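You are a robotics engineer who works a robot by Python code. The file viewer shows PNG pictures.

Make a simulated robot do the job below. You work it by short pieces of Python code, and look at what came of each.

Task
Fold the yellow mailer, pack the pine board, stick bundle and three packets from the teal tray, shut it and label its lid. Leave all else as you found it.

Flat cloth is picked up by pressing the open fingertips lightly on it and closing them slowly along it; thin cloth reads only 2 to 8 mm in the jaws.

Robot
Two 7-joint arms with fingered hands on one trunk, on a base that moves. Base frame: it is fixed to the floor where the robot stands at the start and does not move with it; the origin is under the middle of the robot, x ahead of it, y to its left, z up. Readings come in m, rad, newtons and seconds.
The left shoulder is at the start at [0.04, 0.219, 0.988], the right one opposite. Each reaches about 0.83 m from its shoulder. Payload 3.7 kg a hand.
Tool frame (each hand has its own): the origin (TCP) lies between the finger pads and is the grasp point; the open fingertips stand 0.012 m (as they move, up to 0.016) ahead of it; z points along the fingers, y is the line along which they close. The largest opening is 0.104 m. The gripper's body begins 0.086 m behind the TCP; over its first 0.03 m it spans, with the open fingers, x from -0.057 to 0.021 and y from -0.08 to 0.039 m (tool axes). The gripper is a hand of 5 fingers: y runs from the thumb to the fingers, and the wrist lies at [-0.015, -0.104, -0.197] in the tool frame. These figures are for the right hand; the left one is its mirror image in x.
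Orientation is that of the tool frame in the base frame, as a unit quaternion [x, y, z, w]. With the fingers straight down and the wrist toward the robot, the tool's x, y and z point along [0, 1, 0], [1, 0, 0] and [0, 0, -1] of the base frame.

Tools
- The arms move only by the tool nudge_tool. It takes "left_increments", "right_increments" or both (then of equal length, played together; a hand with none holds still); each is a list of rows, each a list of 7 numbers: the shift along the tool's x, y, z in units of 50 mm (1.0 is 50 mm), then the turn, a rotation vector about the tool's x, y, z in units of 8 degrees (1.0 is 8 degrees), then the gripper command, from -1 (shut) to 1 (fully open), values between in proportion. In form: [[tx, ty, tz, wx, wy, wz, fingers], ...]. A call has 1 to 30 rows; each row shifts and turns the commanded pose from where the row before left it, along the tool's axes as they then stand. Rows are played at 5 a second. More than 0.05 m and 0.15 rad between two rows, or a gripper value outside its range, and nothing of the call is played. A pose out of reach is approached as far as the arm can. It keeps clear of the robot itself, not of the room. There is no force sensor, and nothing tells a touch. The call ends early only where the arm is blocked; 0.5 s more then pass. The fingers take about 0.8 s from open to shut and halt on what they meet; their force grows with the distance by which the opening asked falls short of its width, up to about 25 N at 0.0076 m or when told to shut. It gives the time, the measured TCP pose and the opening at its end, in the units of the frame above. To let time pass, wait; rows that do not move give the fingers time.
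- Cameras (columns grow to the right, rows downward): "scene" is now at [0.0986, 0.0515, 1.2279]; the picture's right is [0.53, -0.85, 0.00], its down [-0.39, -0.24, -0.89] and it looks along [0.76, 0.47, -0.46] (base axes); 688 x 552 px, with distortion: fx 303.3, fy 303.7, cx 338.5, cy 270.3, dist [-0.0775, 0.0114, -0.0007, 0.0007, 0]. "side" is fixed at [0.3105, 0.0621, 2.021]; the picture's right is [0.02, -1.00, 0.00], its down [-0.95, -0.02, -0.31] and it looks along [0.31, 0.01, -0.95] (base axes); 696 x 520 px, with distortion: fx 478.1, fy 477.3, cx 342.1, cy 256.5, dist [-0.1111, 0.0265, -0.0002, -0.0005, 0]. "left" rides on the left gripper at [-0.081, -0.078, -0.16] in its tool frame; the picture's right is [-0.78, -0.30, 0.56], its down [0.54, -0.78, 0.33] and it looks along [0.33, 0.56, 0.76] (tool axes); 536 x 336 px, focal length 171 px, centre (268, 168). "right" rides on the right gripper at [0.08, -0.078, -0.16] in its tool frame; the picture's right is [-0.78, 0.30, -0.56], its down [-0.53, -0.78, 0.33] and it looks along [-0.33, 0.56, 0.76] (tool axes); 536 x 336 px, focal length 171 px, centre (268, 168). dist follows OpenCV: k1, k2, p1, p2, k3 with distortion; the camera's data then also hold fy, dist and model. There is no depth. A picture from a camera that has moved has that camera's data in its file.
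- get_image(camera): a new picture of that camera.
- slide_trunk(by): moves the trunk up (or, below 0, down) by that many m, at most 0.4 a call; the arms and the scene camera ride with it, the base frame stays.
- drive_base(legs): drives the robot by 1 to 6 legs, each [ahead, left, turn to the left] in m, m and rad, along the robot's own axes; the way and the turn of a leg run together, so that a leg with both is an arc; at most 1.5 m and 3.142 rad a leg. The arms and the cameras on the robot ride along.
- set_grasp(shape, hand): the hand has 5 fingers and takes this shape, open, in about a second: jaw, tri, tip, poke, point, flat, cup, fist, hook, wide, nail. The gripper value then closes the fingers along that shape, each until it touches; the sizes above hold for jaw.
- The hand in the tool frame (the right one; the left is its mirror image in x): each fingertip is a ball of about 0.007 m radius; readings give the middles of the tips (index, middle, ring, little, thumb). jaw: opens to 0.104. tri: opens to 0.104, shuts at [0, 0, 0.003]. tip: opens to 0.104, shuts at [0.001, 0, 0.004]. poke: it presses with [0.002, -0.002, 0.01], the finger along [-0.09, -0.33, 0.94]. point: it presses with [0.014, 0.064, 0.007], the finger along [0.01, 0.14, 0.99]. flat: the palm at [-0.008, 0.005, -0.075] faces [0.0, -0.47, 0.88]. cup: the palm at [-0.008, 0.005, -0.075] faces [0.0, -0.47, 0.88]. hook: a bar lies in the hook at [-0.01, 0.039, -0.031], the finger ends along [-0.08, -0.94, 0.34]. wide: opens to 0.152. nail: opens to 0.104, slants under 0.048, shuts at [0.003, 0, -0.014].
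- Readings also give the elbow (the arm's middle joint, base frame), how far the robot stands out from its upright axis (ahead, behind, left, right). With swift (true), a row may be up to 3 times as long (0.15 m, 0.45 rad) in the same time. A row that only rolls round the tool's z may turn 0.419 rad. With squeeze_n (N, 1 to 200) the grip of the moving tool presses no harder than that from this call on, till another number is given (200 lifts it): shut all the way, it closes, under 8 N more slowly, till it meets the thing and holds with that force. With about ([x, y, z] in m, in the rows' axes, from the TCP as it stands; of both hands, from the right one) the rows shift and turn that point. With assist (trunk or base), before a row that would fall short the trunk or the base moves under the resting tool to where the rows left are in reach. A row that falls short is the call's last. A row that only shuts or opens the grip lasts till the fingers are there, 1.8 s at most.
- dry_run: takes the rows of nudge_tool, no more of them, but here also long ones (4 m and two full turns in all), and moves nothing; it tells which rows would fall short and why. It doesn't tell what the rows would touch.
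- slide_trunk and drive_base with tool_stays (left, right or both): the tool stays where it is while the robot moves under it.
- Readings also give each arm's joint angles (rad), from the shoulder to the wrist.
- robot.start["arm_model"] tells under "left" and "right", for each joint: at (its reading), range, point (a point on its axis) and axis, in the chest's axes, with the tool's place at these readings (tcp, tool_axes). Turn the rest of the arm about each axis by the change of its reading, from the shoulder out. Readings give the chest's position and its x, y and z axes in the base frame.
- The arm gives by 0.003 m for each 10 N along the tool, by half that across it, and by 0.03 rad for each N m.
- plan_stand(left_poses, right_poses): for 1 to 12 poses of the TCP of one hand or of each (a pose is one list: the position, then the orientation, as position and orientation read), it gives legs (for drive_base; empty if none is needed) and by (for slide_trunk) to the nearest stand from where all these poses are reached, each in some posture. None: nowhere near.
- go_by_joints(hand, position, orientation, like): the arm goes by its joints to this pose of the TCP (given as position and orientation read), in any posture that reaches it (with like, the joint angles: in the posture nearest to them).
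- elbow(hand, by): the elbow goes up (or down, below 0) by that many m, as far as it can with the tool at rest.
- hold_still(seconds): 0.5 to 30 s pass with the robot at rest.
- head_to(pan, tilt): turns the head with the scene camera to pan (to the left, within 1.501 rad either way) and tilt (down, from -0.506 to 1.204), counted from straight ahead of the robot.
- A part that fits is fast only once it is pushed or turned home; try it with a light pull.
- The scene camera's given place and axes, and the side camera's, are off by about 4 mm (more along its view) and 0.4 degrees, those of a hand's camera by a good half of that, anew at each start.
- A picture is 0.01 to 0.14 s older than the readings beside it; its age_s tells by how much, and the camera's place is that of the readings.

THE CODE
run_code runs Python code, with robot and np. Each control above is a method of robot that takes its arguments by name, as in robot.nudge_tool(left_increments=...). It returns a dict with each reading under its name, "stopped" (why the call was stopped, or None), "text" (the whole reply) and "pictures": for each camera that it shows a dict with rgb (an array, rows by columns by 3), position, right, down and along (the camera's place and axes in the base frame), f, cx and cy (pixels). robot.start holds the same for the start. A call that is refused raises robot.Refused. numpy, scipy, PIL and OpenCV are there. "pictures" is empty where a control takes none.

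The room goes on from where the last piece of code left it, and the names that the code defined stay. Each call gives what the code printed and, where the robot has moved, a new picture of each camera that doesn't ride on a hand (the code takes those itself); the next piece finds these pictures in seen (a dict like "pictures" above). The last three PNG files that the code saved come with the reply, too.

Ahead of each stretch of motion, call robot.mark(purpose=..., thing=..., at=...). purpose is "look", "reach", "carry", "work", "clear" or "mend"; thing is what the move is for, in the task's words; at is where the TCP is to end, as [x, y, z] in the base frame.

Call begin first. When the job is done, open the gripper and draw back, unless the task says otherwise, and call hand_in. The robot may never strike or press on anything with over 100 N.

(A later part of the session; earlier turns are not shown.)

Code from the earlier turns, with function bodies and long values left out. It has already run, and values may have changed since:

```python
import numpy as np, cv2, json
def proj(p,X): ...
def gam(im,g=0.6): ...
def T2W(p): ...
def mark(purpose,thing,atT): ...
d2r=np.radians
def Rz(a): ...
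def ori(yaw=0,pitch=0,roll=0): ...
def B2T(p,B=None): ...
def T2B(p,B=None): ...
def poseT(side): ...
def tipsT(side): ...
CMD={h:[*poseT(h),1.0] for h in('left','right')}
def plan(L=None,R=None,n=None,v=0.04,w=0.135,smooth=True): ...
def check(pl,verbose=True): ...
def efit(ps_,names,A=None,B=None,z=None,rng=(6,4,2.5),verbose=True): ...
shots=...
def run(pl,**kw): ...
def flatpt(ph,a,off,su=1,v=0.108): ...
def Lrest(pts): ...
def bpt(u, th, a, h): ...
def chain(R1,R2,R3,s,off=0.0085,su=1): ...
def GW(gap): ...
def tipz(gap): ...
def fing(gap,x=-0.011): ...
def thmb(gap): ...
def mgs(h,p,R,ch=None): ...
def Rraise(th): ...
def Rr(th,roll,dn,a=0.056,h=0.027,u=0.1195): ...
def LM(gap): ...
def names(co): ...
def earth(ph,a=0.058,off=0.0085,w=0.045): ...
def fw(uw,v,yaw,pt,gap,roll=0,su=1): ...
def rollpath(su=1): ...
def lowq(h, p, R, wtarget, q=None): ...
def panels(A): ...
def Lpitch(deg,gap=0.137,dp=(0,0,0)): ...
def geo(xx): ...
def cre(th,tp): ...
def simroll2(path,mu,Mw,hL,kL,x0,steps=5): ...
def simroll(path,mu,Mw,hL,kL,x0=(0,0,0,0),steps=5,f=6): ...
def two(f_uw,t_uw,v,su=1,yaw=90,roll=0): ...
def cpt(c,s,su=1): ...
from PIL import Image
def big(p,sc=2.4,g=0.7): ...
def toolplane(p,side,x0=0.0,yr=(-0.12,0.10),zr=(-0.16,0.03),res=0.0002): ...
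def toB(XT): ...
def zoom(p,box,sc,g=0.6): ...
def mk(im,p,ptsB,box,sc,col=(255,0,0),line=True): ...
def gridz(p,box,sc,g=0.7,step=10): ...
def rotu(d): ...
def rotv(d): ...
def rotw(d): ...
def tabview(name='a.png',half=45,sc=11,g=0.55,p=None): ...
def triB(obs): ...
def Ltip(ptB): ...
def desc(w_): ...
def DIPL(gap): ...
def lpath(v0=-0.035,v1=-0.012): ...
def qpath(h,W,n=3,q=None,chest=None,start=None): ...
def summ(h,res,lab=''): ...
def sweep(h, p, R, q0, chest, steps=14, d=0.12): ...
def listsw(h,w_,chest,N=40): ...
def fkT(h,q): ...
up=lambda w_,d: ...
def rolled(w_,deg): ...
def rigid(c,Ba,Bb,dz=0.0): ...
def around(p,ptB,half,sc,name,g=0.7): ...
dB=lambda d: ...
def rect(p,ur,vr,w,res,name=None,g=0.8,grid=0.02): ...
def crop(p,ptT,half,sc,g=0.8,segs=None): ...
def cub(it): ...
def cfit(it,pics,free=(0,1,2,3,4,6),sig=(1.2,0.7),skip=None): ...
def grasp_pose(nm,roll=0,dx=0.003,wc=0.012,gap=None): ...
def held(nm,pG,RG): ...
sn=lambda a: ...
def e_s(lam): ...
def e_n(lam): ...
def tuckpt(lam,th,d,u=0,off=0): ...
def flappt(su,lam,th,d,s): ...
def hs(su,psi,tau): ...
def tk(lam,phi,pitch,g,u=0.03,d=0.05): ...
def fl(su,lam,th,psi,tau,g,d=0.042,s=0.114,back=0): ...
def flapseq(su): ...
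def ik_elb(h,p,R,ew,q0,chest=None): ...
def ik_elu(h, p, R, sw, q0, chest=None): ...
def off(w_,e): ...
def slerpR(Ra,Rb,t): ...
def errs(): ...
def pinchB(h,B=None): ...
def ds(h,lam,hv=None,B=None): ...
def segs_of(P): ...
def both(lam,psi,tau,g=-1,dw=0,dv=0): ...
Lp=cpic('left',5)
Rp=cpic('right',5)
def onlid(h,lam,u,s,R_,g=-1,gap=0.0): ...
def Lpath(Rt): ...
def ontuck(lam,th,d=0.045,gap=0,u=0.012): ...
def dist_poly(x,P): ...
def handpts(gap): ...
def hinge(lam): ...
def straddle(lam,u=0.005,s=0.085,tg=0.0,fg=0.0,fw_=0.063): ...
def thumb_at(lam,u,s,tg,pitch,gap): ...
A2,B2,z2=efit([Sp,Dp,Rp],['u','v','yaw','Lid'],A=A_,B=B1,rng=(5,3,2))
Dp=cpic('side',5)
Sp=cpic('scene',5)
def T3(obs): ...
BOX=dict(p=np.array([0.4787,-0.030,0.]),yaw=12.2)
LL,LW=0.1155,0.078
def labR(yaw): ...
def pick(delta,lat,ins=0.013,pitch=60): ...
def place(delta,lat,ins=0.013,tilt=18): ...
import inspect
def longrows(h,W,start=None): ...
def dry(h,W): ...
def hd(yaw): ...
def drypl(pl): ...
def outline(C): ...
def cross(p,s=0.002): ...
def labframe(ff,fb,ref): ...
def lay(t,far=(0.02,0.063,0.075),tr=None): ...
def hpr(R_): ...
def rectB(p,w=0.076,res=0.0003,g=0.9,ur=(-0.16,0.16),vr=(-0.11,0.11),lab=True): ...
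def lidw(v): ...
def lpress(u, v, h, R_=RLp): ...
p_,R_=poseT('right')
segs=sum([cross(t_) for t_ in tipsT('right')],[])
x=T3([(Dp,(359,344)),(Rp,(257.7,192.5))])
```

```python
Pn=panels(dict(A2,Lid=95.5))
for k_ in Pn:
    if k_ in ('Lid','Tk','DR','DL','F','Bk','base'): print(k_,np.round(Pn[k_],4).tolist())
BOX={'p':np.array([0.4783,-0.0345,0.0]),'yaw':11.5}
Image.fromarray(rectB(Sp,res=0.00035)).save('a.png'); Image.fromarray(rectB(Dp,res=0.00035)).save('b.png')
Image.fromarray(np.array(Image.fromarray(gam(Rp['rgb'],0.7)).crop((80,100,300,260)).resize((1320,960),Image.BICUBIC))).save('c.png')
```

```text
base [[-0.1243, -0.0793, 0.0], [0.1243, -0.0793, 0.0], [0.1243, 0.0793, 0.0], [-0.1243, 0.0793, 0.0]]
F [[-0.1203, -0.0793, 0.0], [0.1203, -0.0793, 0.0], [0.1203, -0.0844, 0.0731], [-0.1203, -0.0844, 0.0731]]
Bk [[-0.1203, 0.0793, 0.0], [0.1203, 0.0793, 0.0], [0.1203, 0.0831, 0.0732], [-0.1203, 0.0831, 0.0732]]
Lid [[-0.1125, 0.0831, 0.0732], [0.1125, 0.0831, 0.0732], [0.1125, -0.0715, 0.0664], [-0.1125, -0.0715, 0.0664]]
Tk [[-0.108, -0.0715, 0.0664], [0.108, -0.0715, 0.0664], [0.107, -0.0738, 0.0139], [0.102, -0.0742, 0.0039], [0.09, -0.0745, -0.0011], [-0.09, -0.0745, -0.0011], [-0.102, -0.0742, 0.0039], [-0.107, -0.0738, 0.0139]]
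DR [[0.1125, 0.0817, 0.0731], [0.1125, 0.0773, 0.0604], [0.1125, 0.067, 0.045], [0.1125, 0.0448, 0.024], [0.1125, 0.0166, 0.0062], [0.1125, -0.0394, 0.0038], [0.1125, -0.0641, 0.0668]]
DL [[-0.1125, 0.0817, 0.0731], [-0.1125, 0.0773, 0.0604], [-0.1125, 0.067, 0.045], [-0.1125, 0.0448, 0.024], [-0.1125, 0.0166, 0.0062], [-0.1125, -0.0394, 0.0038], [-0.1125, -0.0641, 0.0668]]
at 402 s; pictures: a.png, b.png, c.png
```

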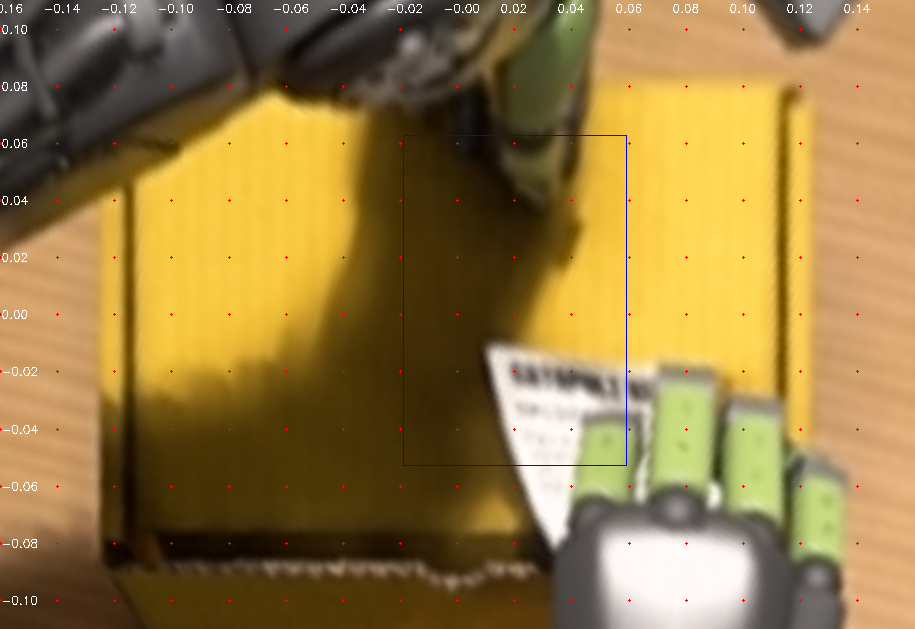

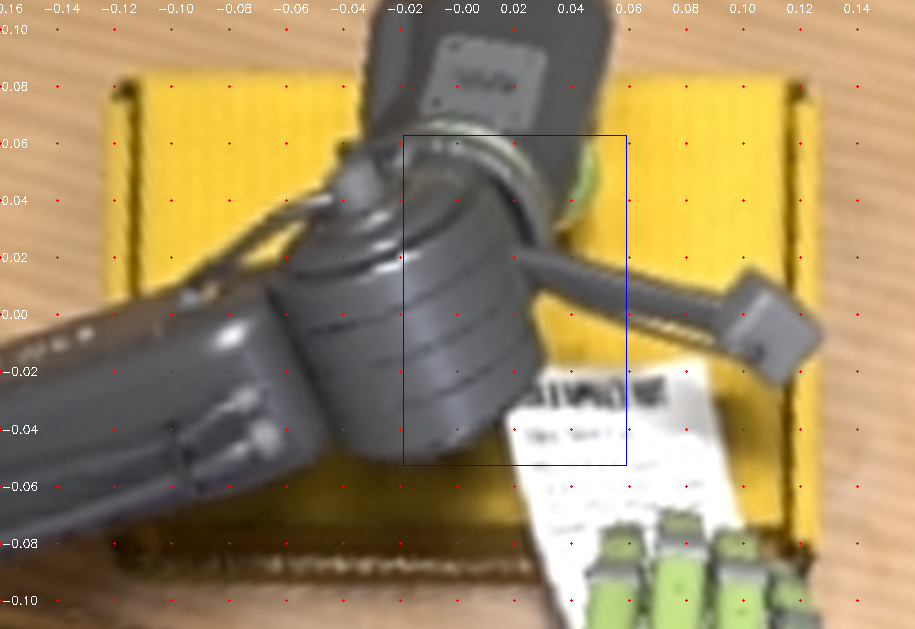

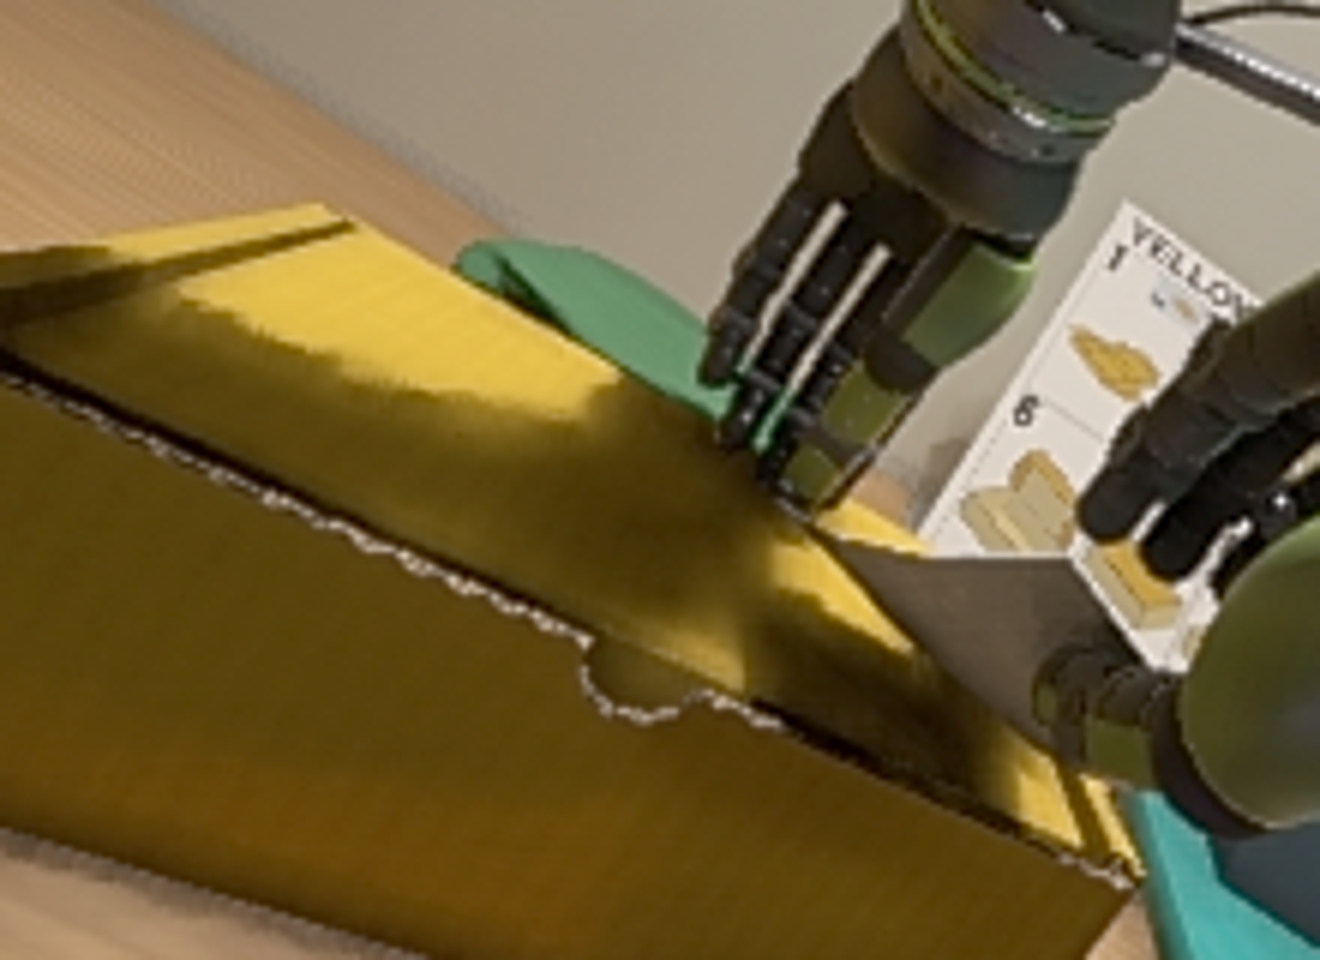

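```python
Bold={'p':np.array([0.4787,-0.030,0]),'yaw':12.2}
p_,R_=poseT('right')
cur={'ff':B2T([0.0106,-0.0272,0.0943],Bold),'fb':B2T([0.085,-0.0193,0.0746],Bold),'nf':B2T([0.038,-0.137,0.1406],Bold)}
tl={k_:(v_-p_)@R_ for k_,v_ in cur.items()}; thT=(tipsT('right')[4]-p_)@R_; print(tl,thT)
BONDT=thT+np.array([0,0.007,0])
MIDT,FT,LCH,LATP=labframe(tl['ff'],tl['fb'],BONDT); print(MIDT,LCH,LATP)
def lidw(v): return 0.0762+(v-0.083)*0.030
tgt=[B2T([0.02+a*LW/2,0.004+b*LL/2,lidw(0.004+b*LL/2)]) for a,b in((-1,1),(1,1),(1,-1),(-1,-1))]
pH,RH=lay(22,far=(0.020,0.063,0.075+0.028)); print(T2B(pH),hpr(RH))
RLp=ori(-10,-12,-2)
Lh=lpress(0.012,0.062,0.062,RLp)
pR0,RR0,gR=CMD['right']
WR=[(pR0+[-0.004,0.002,0.018],slerpR(RR0,RH,0.3),gR),(pH,RH,gR)]
WL=[(CMD['left'][0]+[0,0.003,0.035],slerpR(CMD['left'][1],RLp,0.4),-1.0),Lh]
pl=plan(L=WL,R=WR,n=[3,5])
print([round(float((p+np.array([tl['ff'],tl['fb']])@R.T)[:,2].min()),3) for p,R in zip(pl['right']['P'],pl['right']['R'])])
print(check(pl))
```

```text
{'ff': array([0.05565183, 0.01654674, 0.08688629]), 'fb': array([-0.0179831 ,  0.00921375,  0.10946913]), 'nf': array([ 0.02037749, -0.01324217, -0.02633399])} [-0.0003 -0.019   0.0024]
[0.01883437 0.01288025 0.09817771] 0.10051840858139371 -0.0073871078349779335
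[ 0.01048948 -0.0248641   0.15146594] [ -9.   56.6 -14.4]
[0.075, 0.084, 0.092, 0.096, 0.097, 0.099, 0.1, 0.102, 0.103]
left 8 rows; ik err 0.0001 q end [ 1.05  0.41 -0.92  1.72  0.74 -1.76  0.96] elbow min u,w 0.232 0.2 max v -0.185 wrist min u,w 0.468 0.28
right 8 rows; ik err 0.0002 q end [ 0.43  0.03 -1.34  1.88 -1.11 -1.45  0.97] elbow min u,w 0.784 0.086 max v -0.312 wrist min u,w 0.505 0.174
dry: every row is in reach
True
at 402 s; pictures: scene, side
```

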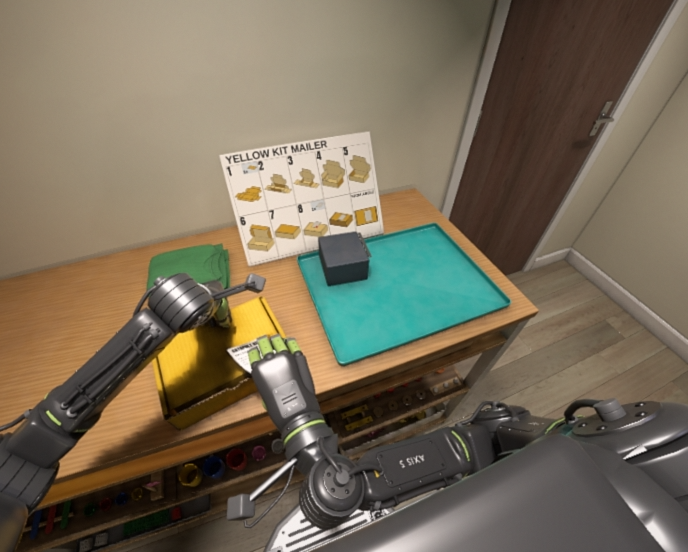

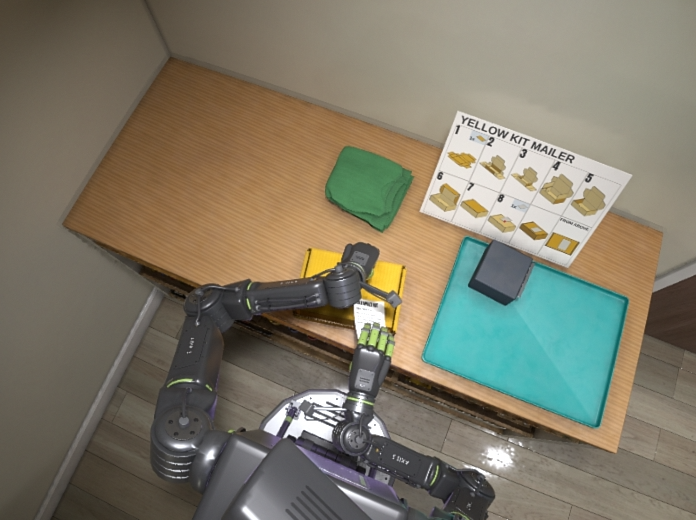

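```python
pM=pH+Rz(BOX['yaw'])@np.array([0.018,-0.062,0.022])
WR=[(pR0+[-0.003,0.0,0.022],slerpR(RR0,RH,0.3),gR),(pM,RH,gR)]
pl=plan(L=WL,R=WR,n=[3,3])
if check(pl):
    mark('mend','label (lay it again)',pH)
    run(pl)
    shots(3)
    p_,R_=poseT('right'); LABT=np.array([tl['ff'],tl['fb'],tl['nf']]); Pp=p_+LABT@R_.T
    segs=outline(tgt)+sum([cross(t_) for t_ in Pp],[])
    c_=Pp.mean(0)
    Image.fromarray(np.hstack([crop(Sp,c_,50,7,segs=segs),crop(Dp,c_,50,7,segs=segs)])).save('a.png')
    Image.fromarray(crop(Lp,c_,80,6,segs=segs,g=1.0)).save('b.png')
    Image.fromarray(crop(Rp,c_,60,8,segs=segs,g=0.6)).save('c.png')
```

```text
left 6 rows; ik err 0.0001 q end [ 1.05  0.41 -0.92  1.72  0.74 -1.76  0.96] elbow min u,w 0.232 0.2 max v -0.185 wrist min u,w 0.468 0.28
right 6 rows; ik err 0.0002 q end [ 0.35  0.09 -1.41  2.11 -1.2  -1.55  0.84] elbow min u,w 0.803 0.084 max v -0.338 wrist min u,w 0.535 0.174
dry: every row is in reach
TEXT: ["left joints allow a turn about the tool's z of: [2.269, -1.92]", "right joints allow a turn about the tool's z of: [0.524, -4.014]"]
left T [0.4891 0.027  0.1466] err mm [ 0.2  0.2 -2.7] deg [-0.  0. -0.] gap 0.0 q [1.033, 0.387, -0.899, 1.719, 0.717, -1.773, 0.953] elbow [ 0.25 -0.19  0.24]
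right T [ 0.5235 -0.1137  0.1729] err mm [-0.1  0.2 -0.6] deg [ 0.2 -0.3 -0.1] gap 0.0192 q [0.349, 0.099, -1.41, 2.122, -1.203, -1.55, 0.841] elbow [ 0.8  -0.34  0.08]
at 404 s; pictures: scene, side, a.png, b.png, c.png
```

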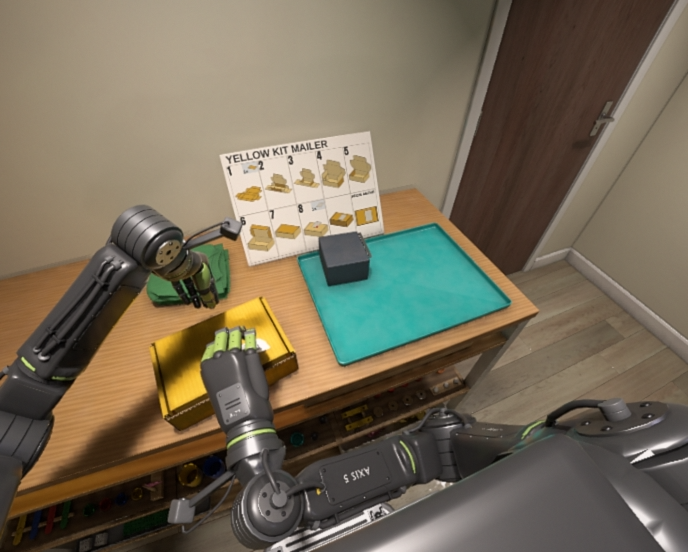

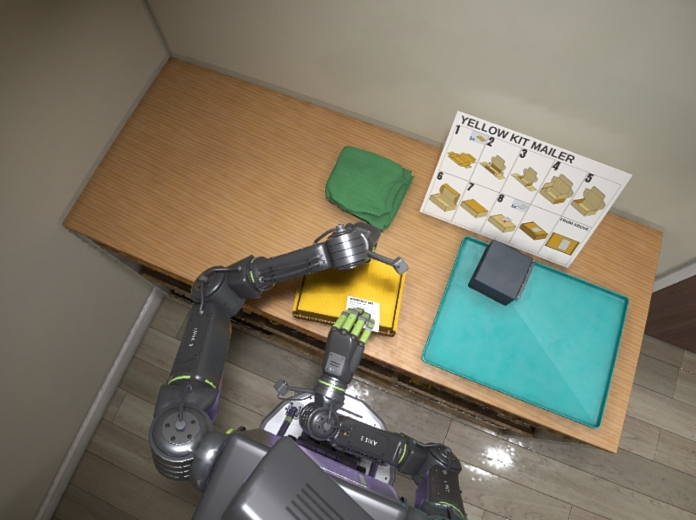

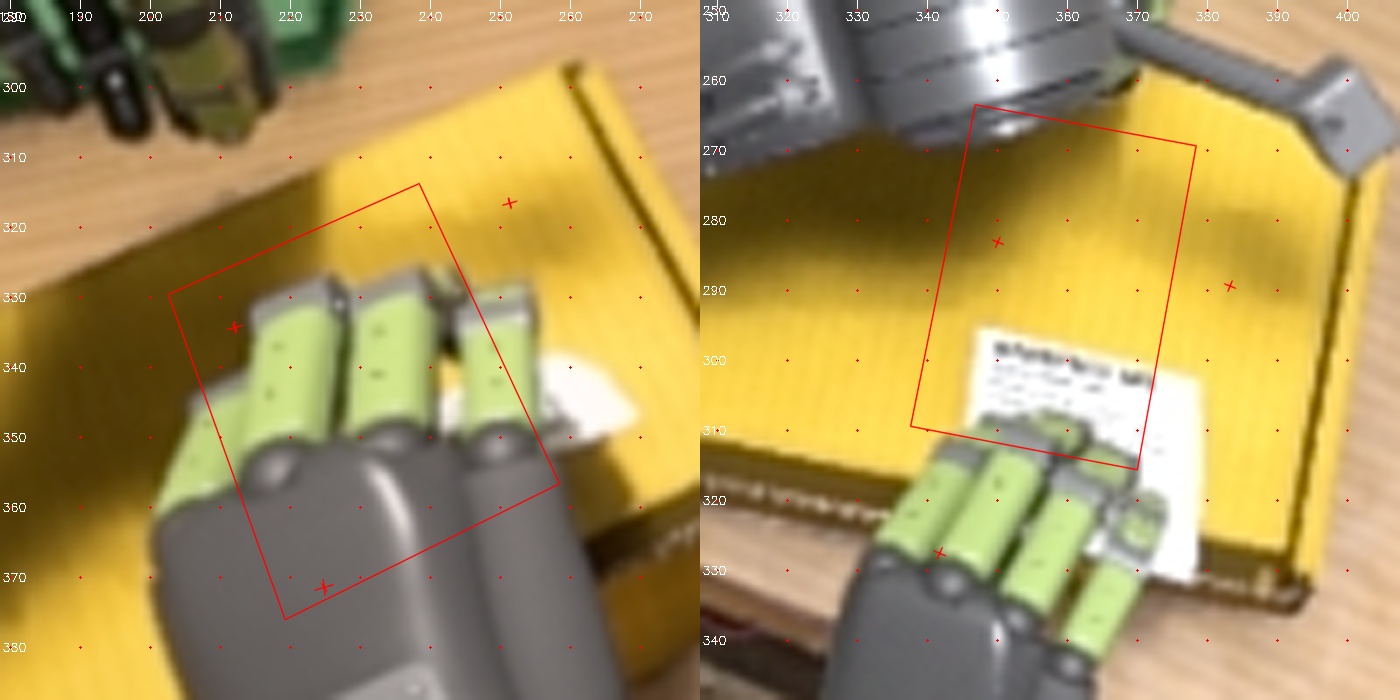

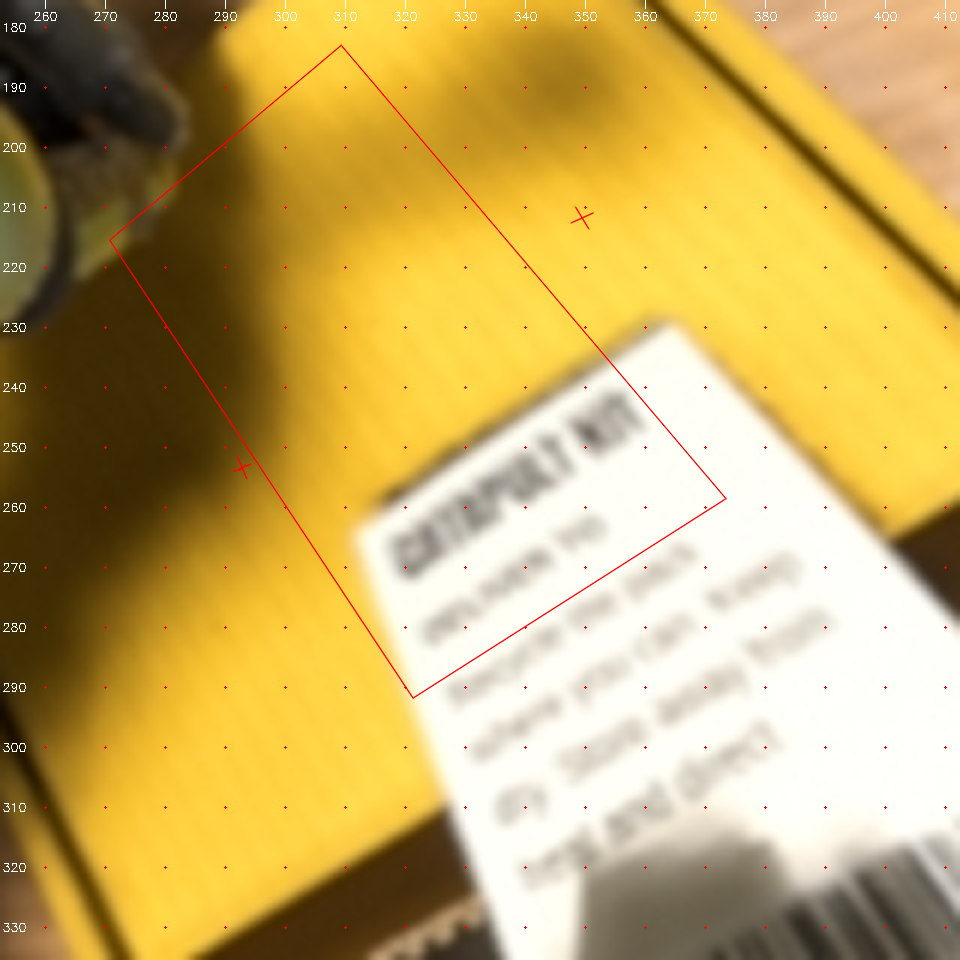

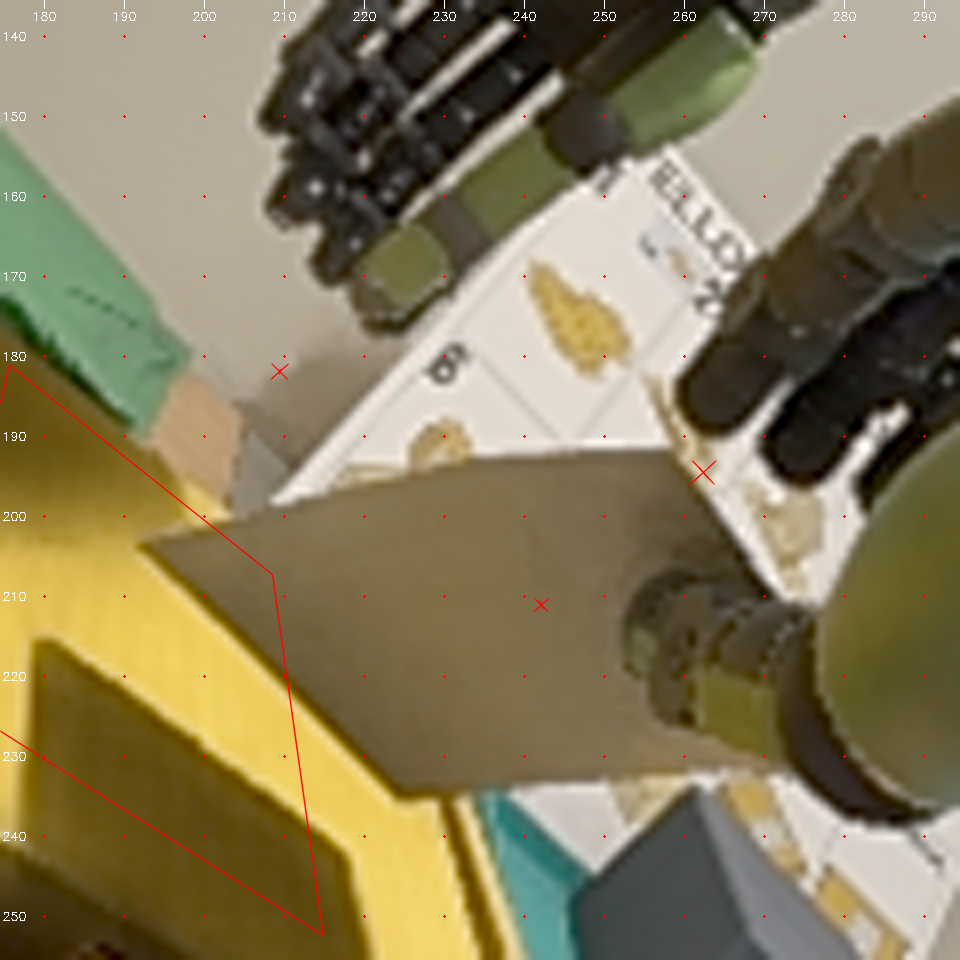

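```python
obs={'ff':[(Dp,(347,295)),(Rp,(191,203.5)),(Lp,(311,264.5))],
     'fb':[(Dp,(379,302.5)),(Rp,(224.5,235.7)),(Lp,(364.5,229))],
     'nb':[(Sp,(270,346.7)),(Dp,(378.7,331.7))]}
p_,R_=poseT('right'); LP={}
for k_,o in obs.items():
    x=T3(o); LP[k_]=x[0]; print(k_,T2B(x[0]).round(4),x[1],'tool',((x[0]-p_)@R_).round(4))
print(np.linalg.norm(LP['ff']-LP['fb']),np.linalg.norm(LP['nb']-LP['fb']),T2B(tipsT('right')[4]))
tl={k_:(v_-p_)@R_ for k_,v_ in LP.items()}
MIDT,FT,LCH,LATP=labframe(tl['ff'],tl['fb'],BONDT); print(MIDT,LCH,LATP)
for t in (40,45,50):
    p,R=lay(t,far=(0.02,0.063,0.082)); print(t,T2B(p),hpr(R))
```

```text
ff [-0.0026 -0.0202  0.0918] 0.4 tool [ 0.0622 -0.0222  0.0872]
fb [ 0.074  -0.0218  0.0841] 1.2 tool [-0.0089 -0.0367  0.1128]
nb [ 0.0805 -0.1041  0.1661] 0.8 tool [-0.0509 -0.0209  0.0056]
0.07697415304580735 0.11626901219397133 [ 0.03291332 -0.0949166   0.15728954]
[ 0.02662506 -0.02946669  0.09998964] 0.10214679722065753 -0.010945964825875665
40 [ 0.00571288 -0.0111016   0.15868076] [-10.2  64.4 -19.1]
45 [ 0.00571288 -0.00413645  0.16484735] [-11.2  59.8 -20.1]
50 [0.00571288 0.00333964 0.17038342] [-12.5  55.2 -20.9]
at 404 s; pictures: none, as the robot has not moved
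```

```python
LABT=np.array([tl['ff'],tl['fb'],tl['nb']])
pA,RA=lay(43,far=(0.020,0.0625,0.0756+0.008)); pR0,RR0,gR=CMD['right']
pl=plan(R=[((pR0+pA)/2+[0,0,0.008],slerpR(RR0,RA,0.6),gR),(pA,RA,gR)],n=[3,4])
print([round(float((p+LABT@R.T)[:,2].min()),3) for p,R in zip(pl['right']['P'],pl['right']['R'])])
if check(pl):
    run(pl)
    shots(3)
    p_,R_=poseT('right'); Pp=p_+LABT@R_.T; print([T2B(x).round(4) for x in Pp])
    segs=outline(tgt)+sum([cross(t_) for t_ in Pp],[])
    c_=Pp.mean(0)
    Image.fromarray(np.hstack([crop(Sp,c_,50,7,segs=segs),crop(Dp,c_,50,7,segs=segs)])).save('a.png')
    Image.fromarray(crop(Lp,c_,70,7,segs=segs,g=1.0)).save('b.png')
    Image.fromarray(crop(Rp,c_,60,8,segs=segs,g=0.6)).save('c.png')
```

```text
[0.084, 0.088, 0.091, 0.093, 0.093, 0.091, 0.088, 0.084]
right 7 rows; ik err 0.0001 q end [ 0.49  0.02 -1.34  1.84 -1.13 -1.41  0.91] elbow min u,w 0.779 0.083 max v -0.297 wrist min u,w 0.498 0.178
dry: every row is in reach
TEXT: ["right joints allow a turn about the tool's z of: [0.349, -2.967]"]
right T [ 0.4867 -0.0405  0.1614] err mm [ 1.3  0.2 -2.7] deg [ 0.1  0.1 -0.3] gap 0.0197 q [0.489, 0.03, -1.354, 1.84, -1.133, -1.424, 0.929] elbow [ 0.78 -0.3   0.1 ]
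[array([-0.0169,  0.0627,  0.0811]), array([0.0601, 0.0623, 0.081 ]), array([ 0.0598, -0.024 ,  0.1589])]
at 406 s; pictures: scene, side, a.png, b.png, c.png
```

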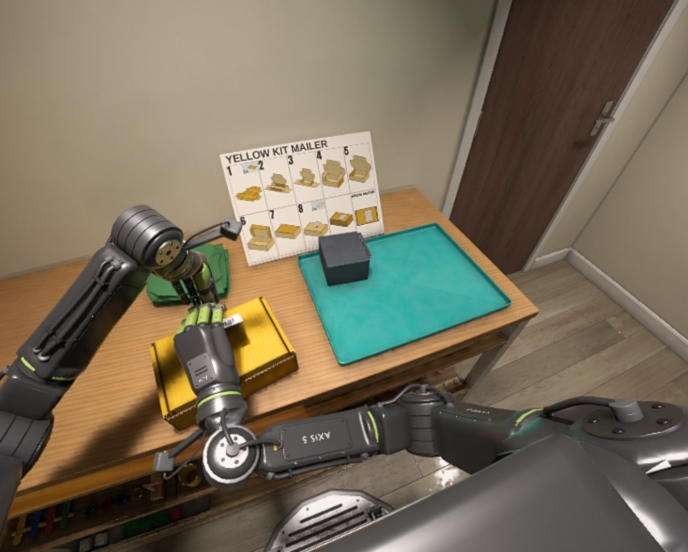

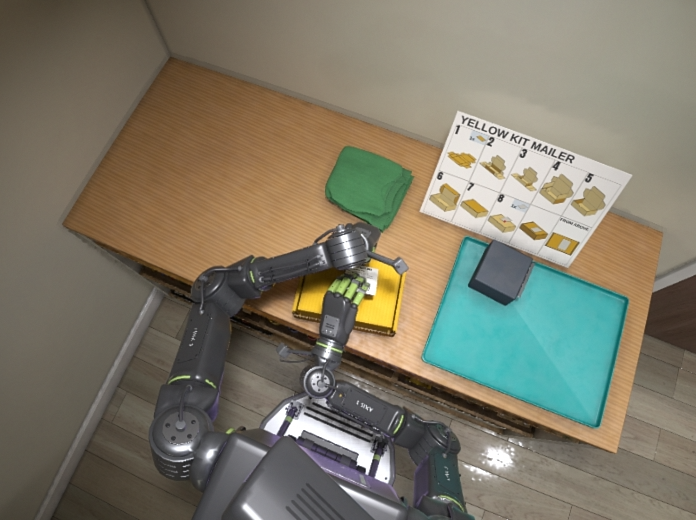

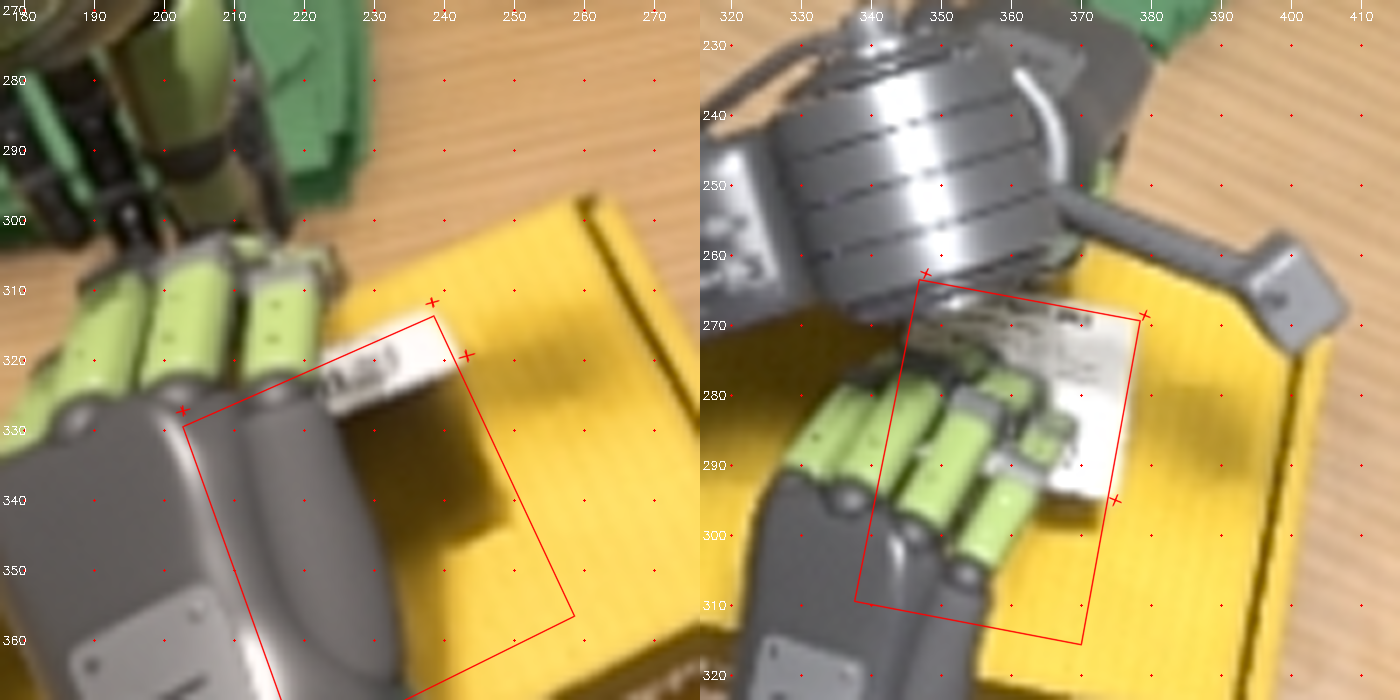

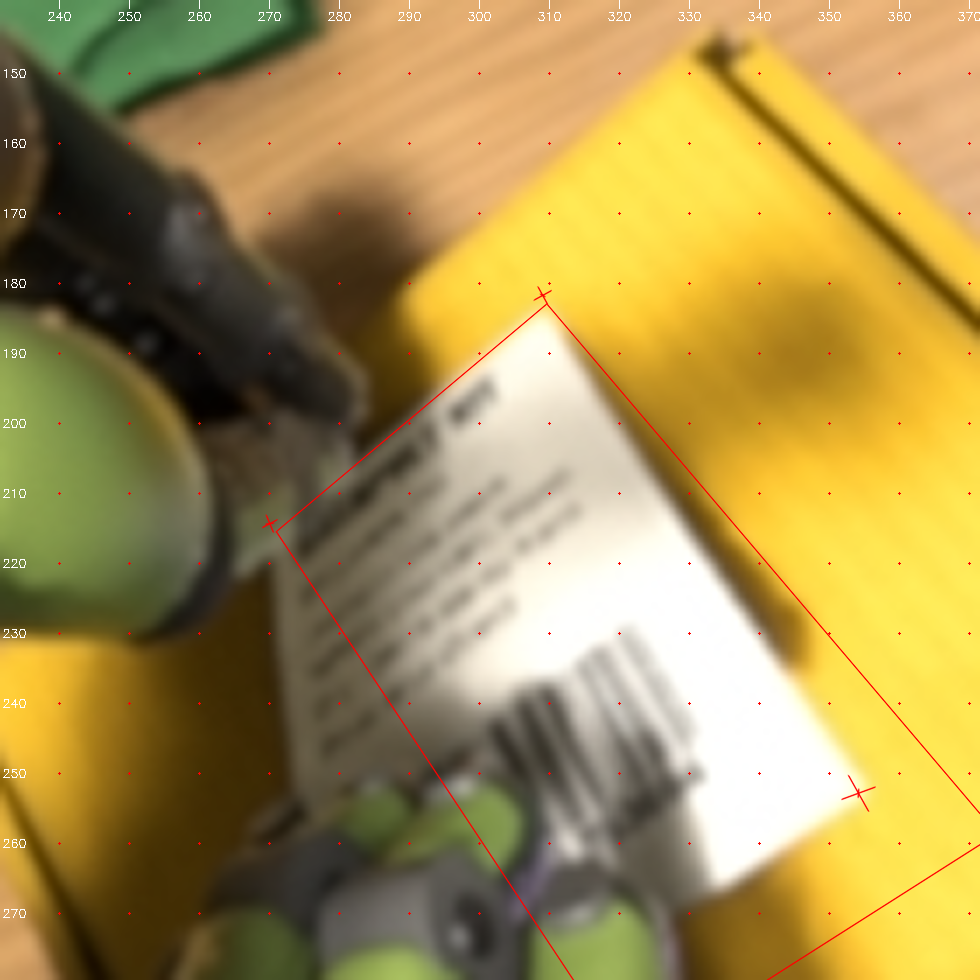

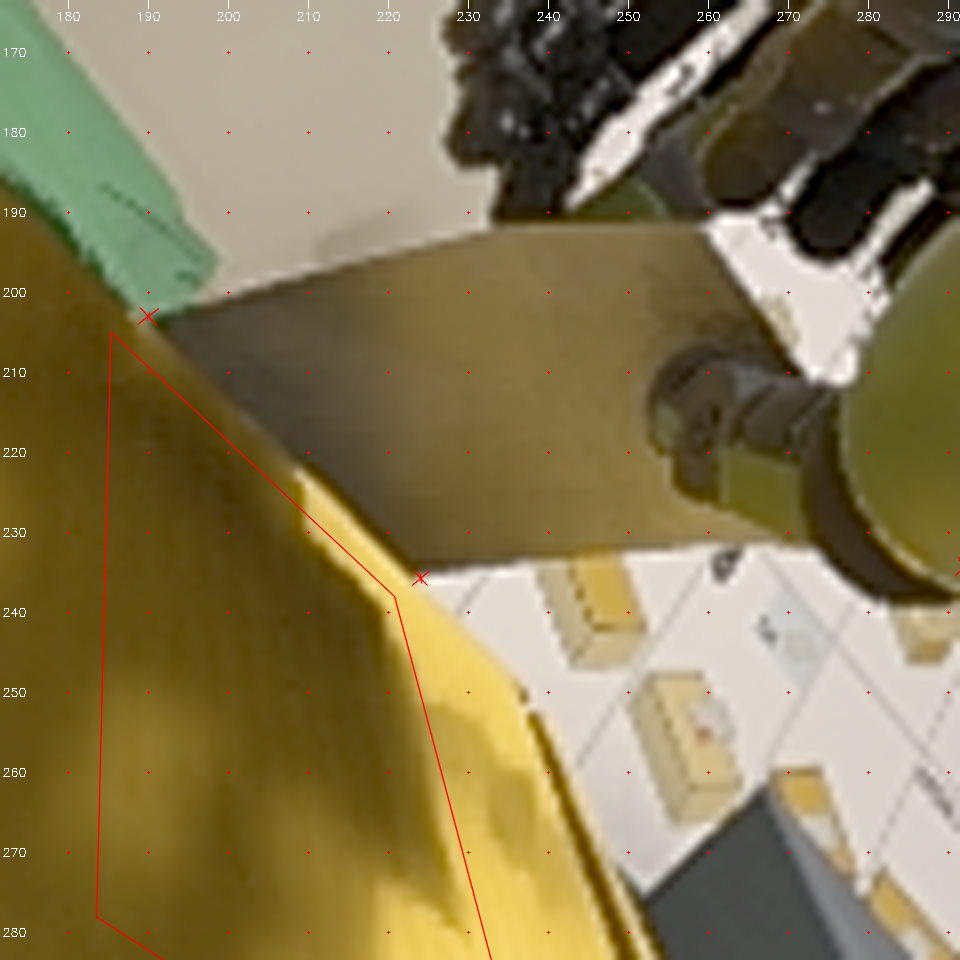

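```python
RBx=Rz(BOX['yaw'])
def bondpose(uB,vB,w,R_,g): return (B2T([uB,vB,w])-R_@BONDT,R_,g)
ub=T2B(CMD['right'][0]+CMD['right'][1]@BONDT); print(ub)
RA=CMD['right'][1].copy(); rot=lambda a:RBx@rotu(-a)@RBx.T@RA
W=[]
for ang,ch,a in ((43,0.1022,0),(33,0.1018,2),(22,0.101,5),(10.5,0.0995,9)):
    W.append(bondpose(ub[0]-0.0005,0.0625-ch*np.cos(d2r(ang)),0.0756+0.0015+ch*np.sin(d2r(ang)),rot(a),gR))
print([hpr(w_[1]) for w_ in W])
pl=plan(R=W,n=[1,2,2,3])
if check(pl):
    run(pl)
    shots(3)
    segs=outline(tgt); c_=B2T([0.02,0.005,0.08])
    Image.fromarray(np.hstack([crop(Sp,c_,50,7,segs=segs),crop(Dp,c_,50,7,segs=segs)])).save('a.png')
    Image.fromarray(crop(Lp,c_,70,7,segs=segs,g=1.0)).save('b.png')
    Image.fromarray(crop(Rp,c_,60,8,segs=None,g=0.6)).save('c.png')
    print([T2B(t_).round(4) for t_ in tipsT('right')])
```

```text
[ 0.00905404 -0.01220544  0.15326395]
[array([-10.8,  61.6, -19.7]), array([-11.2,  59.8, -20.1]), array([-11.9,  57. , -20.6]), array([-13. ,  53.4, -21.2])]
right 8 rows; ik err 0.0002 q end [ 0.42  0.04 -1.37  1.82 -1.06 -1.44  0.91] elbow min u,w 0.78 0.09 max v -0.295 wrist min u,w 0.497 0.153
dry: every row is in reach
TEXT: ["right joints allow a turn about the tool's z of: [0.349, -2.967]"]
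right T [ 0.4892 -0.0628  0.1042] err mm [ 0.  -0.9 -1. ] deg [-0.1  0.2  0. ] gap 0.0197 q [0.415, 0.044, -1.367, 1.824, -1.056, -1.442, 0.923] elbow [ 0.79 -0.32  0.09]
[array([-0.0018, -0.0142,  0.112 ]), array([ 0.0137, -0.017 ,  0.1184]), array([ 0.0271, -0.021 ,  0.1257]), array([ 0.0363, -0.0313,  0.1403]), array([ 0.0098, -0.0398,  0.0905])]
at 408 s; pictures: scene, side, a.png, b.png, c.png
```

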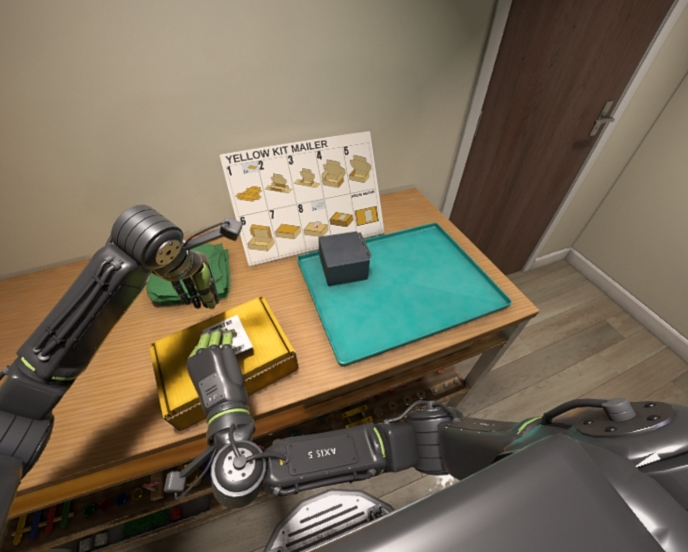

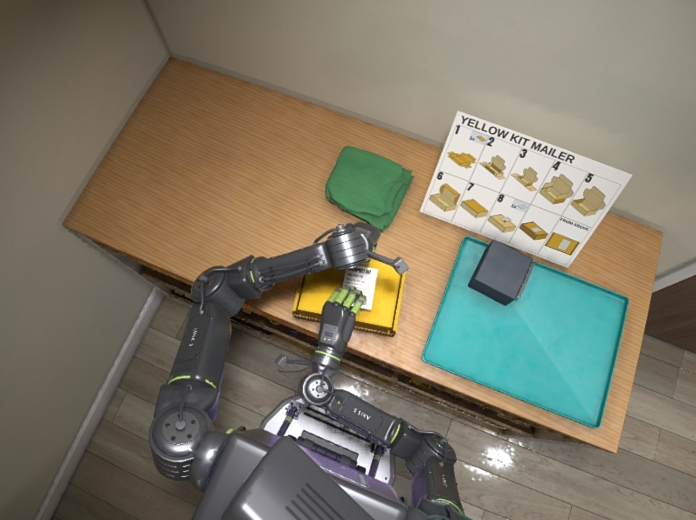

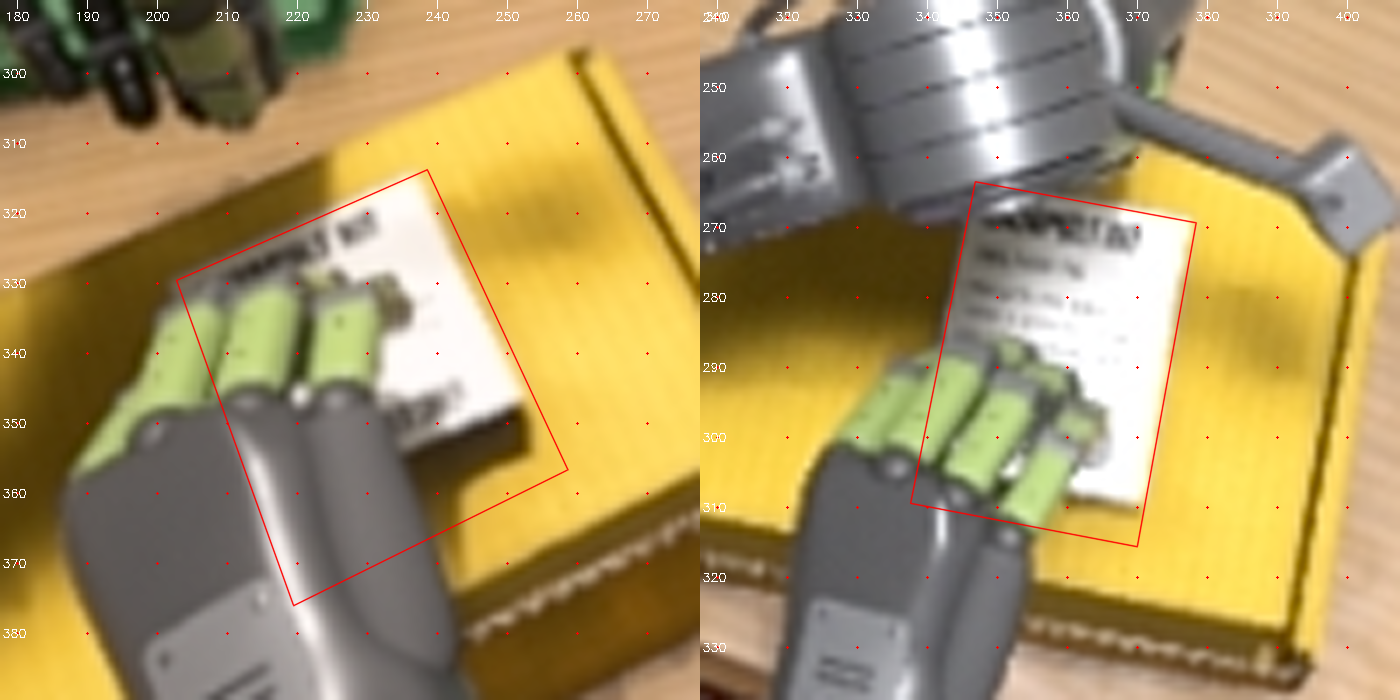

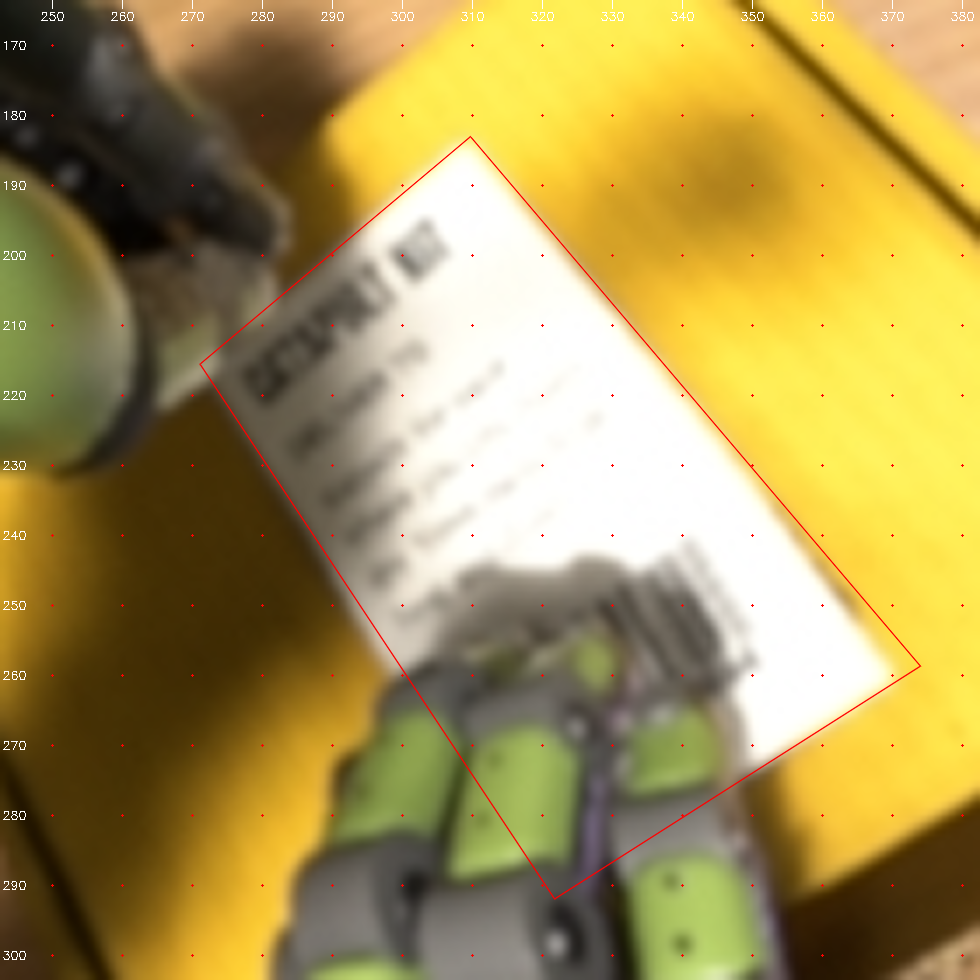

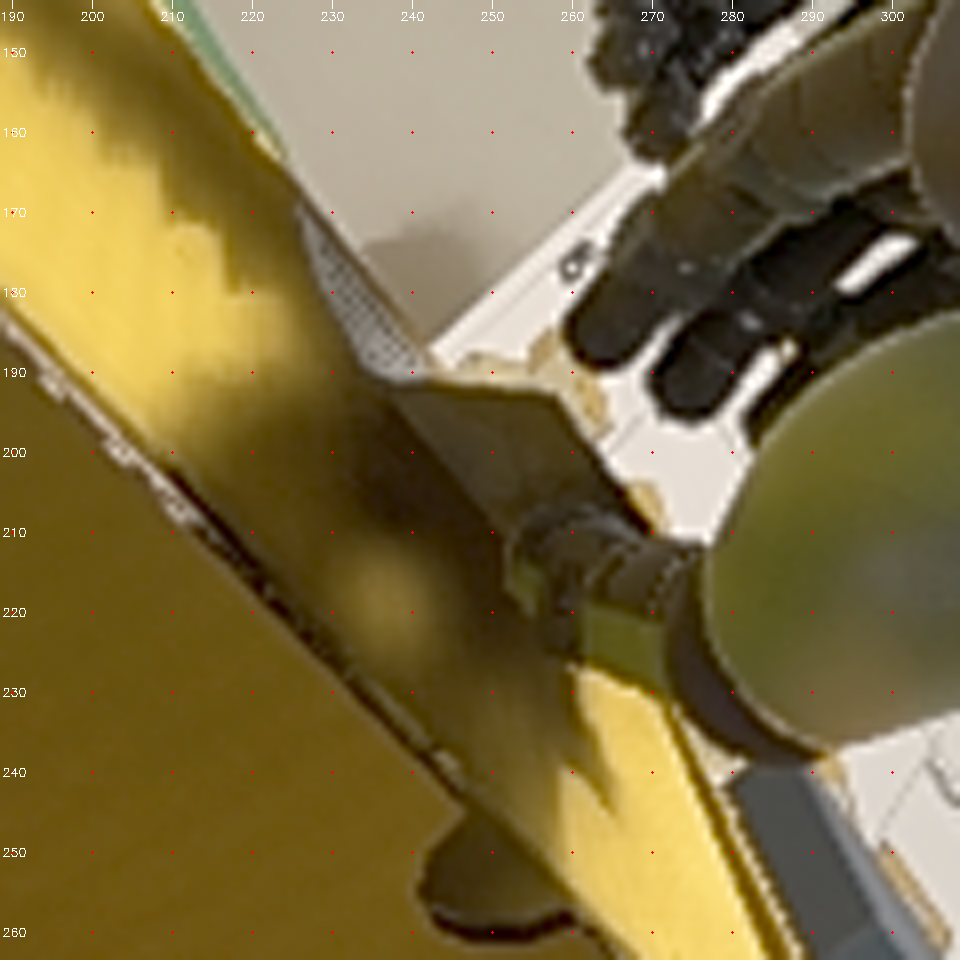

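```python
RLp=ori(0,-14,-5)
tl_=((tipsT('left')-poseT('left')[0])@poseT('left')[1]); print((tl_@(RBx.T@Rz(BOX['yaw'])@RLp).T@np.eye(3)).round(4))
def patW(u,v,depth=0.005,R_=None):
    R_=RLp if R_ is None else R_
    return [lpress(u,v,0.010,R_),lpress(u,v,0.002,R_),lpress(u,v,-depth,R_),lpress(u,v,-depth,R_)]
W=patW(0.001,0.053)
pl=plan(L=W,n=[3,1,2,1],smooth=False)
if check(pl):
    mark('work','label (press it onto the lid)',W[-1][0])
    run(pl)
    shots(2)
    c_=B2T([0.02,0.02,0.08])
    Image.fromarray(crop(Lp,c_,70,7,segs=outline(tgt),g=1.0)).save('b.png')
    Image.fromarray(crop(Rp,c_,60,8,segs=None,g=0.6)).save('c.png')
    print([T2B(t_).round(4) for t_ in tipsT('left')])
```

```text
[[ 0.0065  0.0027 -0.0042]
 [-0.011   0.0011 -0.0051]
 [-0.0268  0.004  -0.004 ]
 [-0.0439  0.0092  0.0062]
 [-0.0016 -0.0036 -0.0015]]
left 7 rows; ik err 0.0002 q end [ 0.88  0.42 -0.89  1.72  0.62 -1.69  1.1 ] elbow min u,w 0.24 0.201 max v -0.185 wrist min u,w 0.457 0.297
dry: every row is in reach
TEXT: ["left joints allow a turn about the tool's z of: [2.443, -1.92]"]
left T [0.4812 0.0213 0.0863] err mm [1.3 3.4 3.6] deg [ 0.4 -0.3  0.1] gap 0.0 q [0.897, 0.422, -0.911, 1.717, 0.635, -1.682, 1.114] elbow [ 0.24 -0.21  0.21]
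[array([0.0201, 0.0561, 0.0835]), array([0.0034, 0.0554, 0.0828]), array([-0.0128,  0.0581,  0.0822]), array([-0.03  ,  0.0632,  0.0922]), array([0.0115, 0.0481, 0.0851])]
at 410 s; pictures: scene, side, b.png, c.png
```

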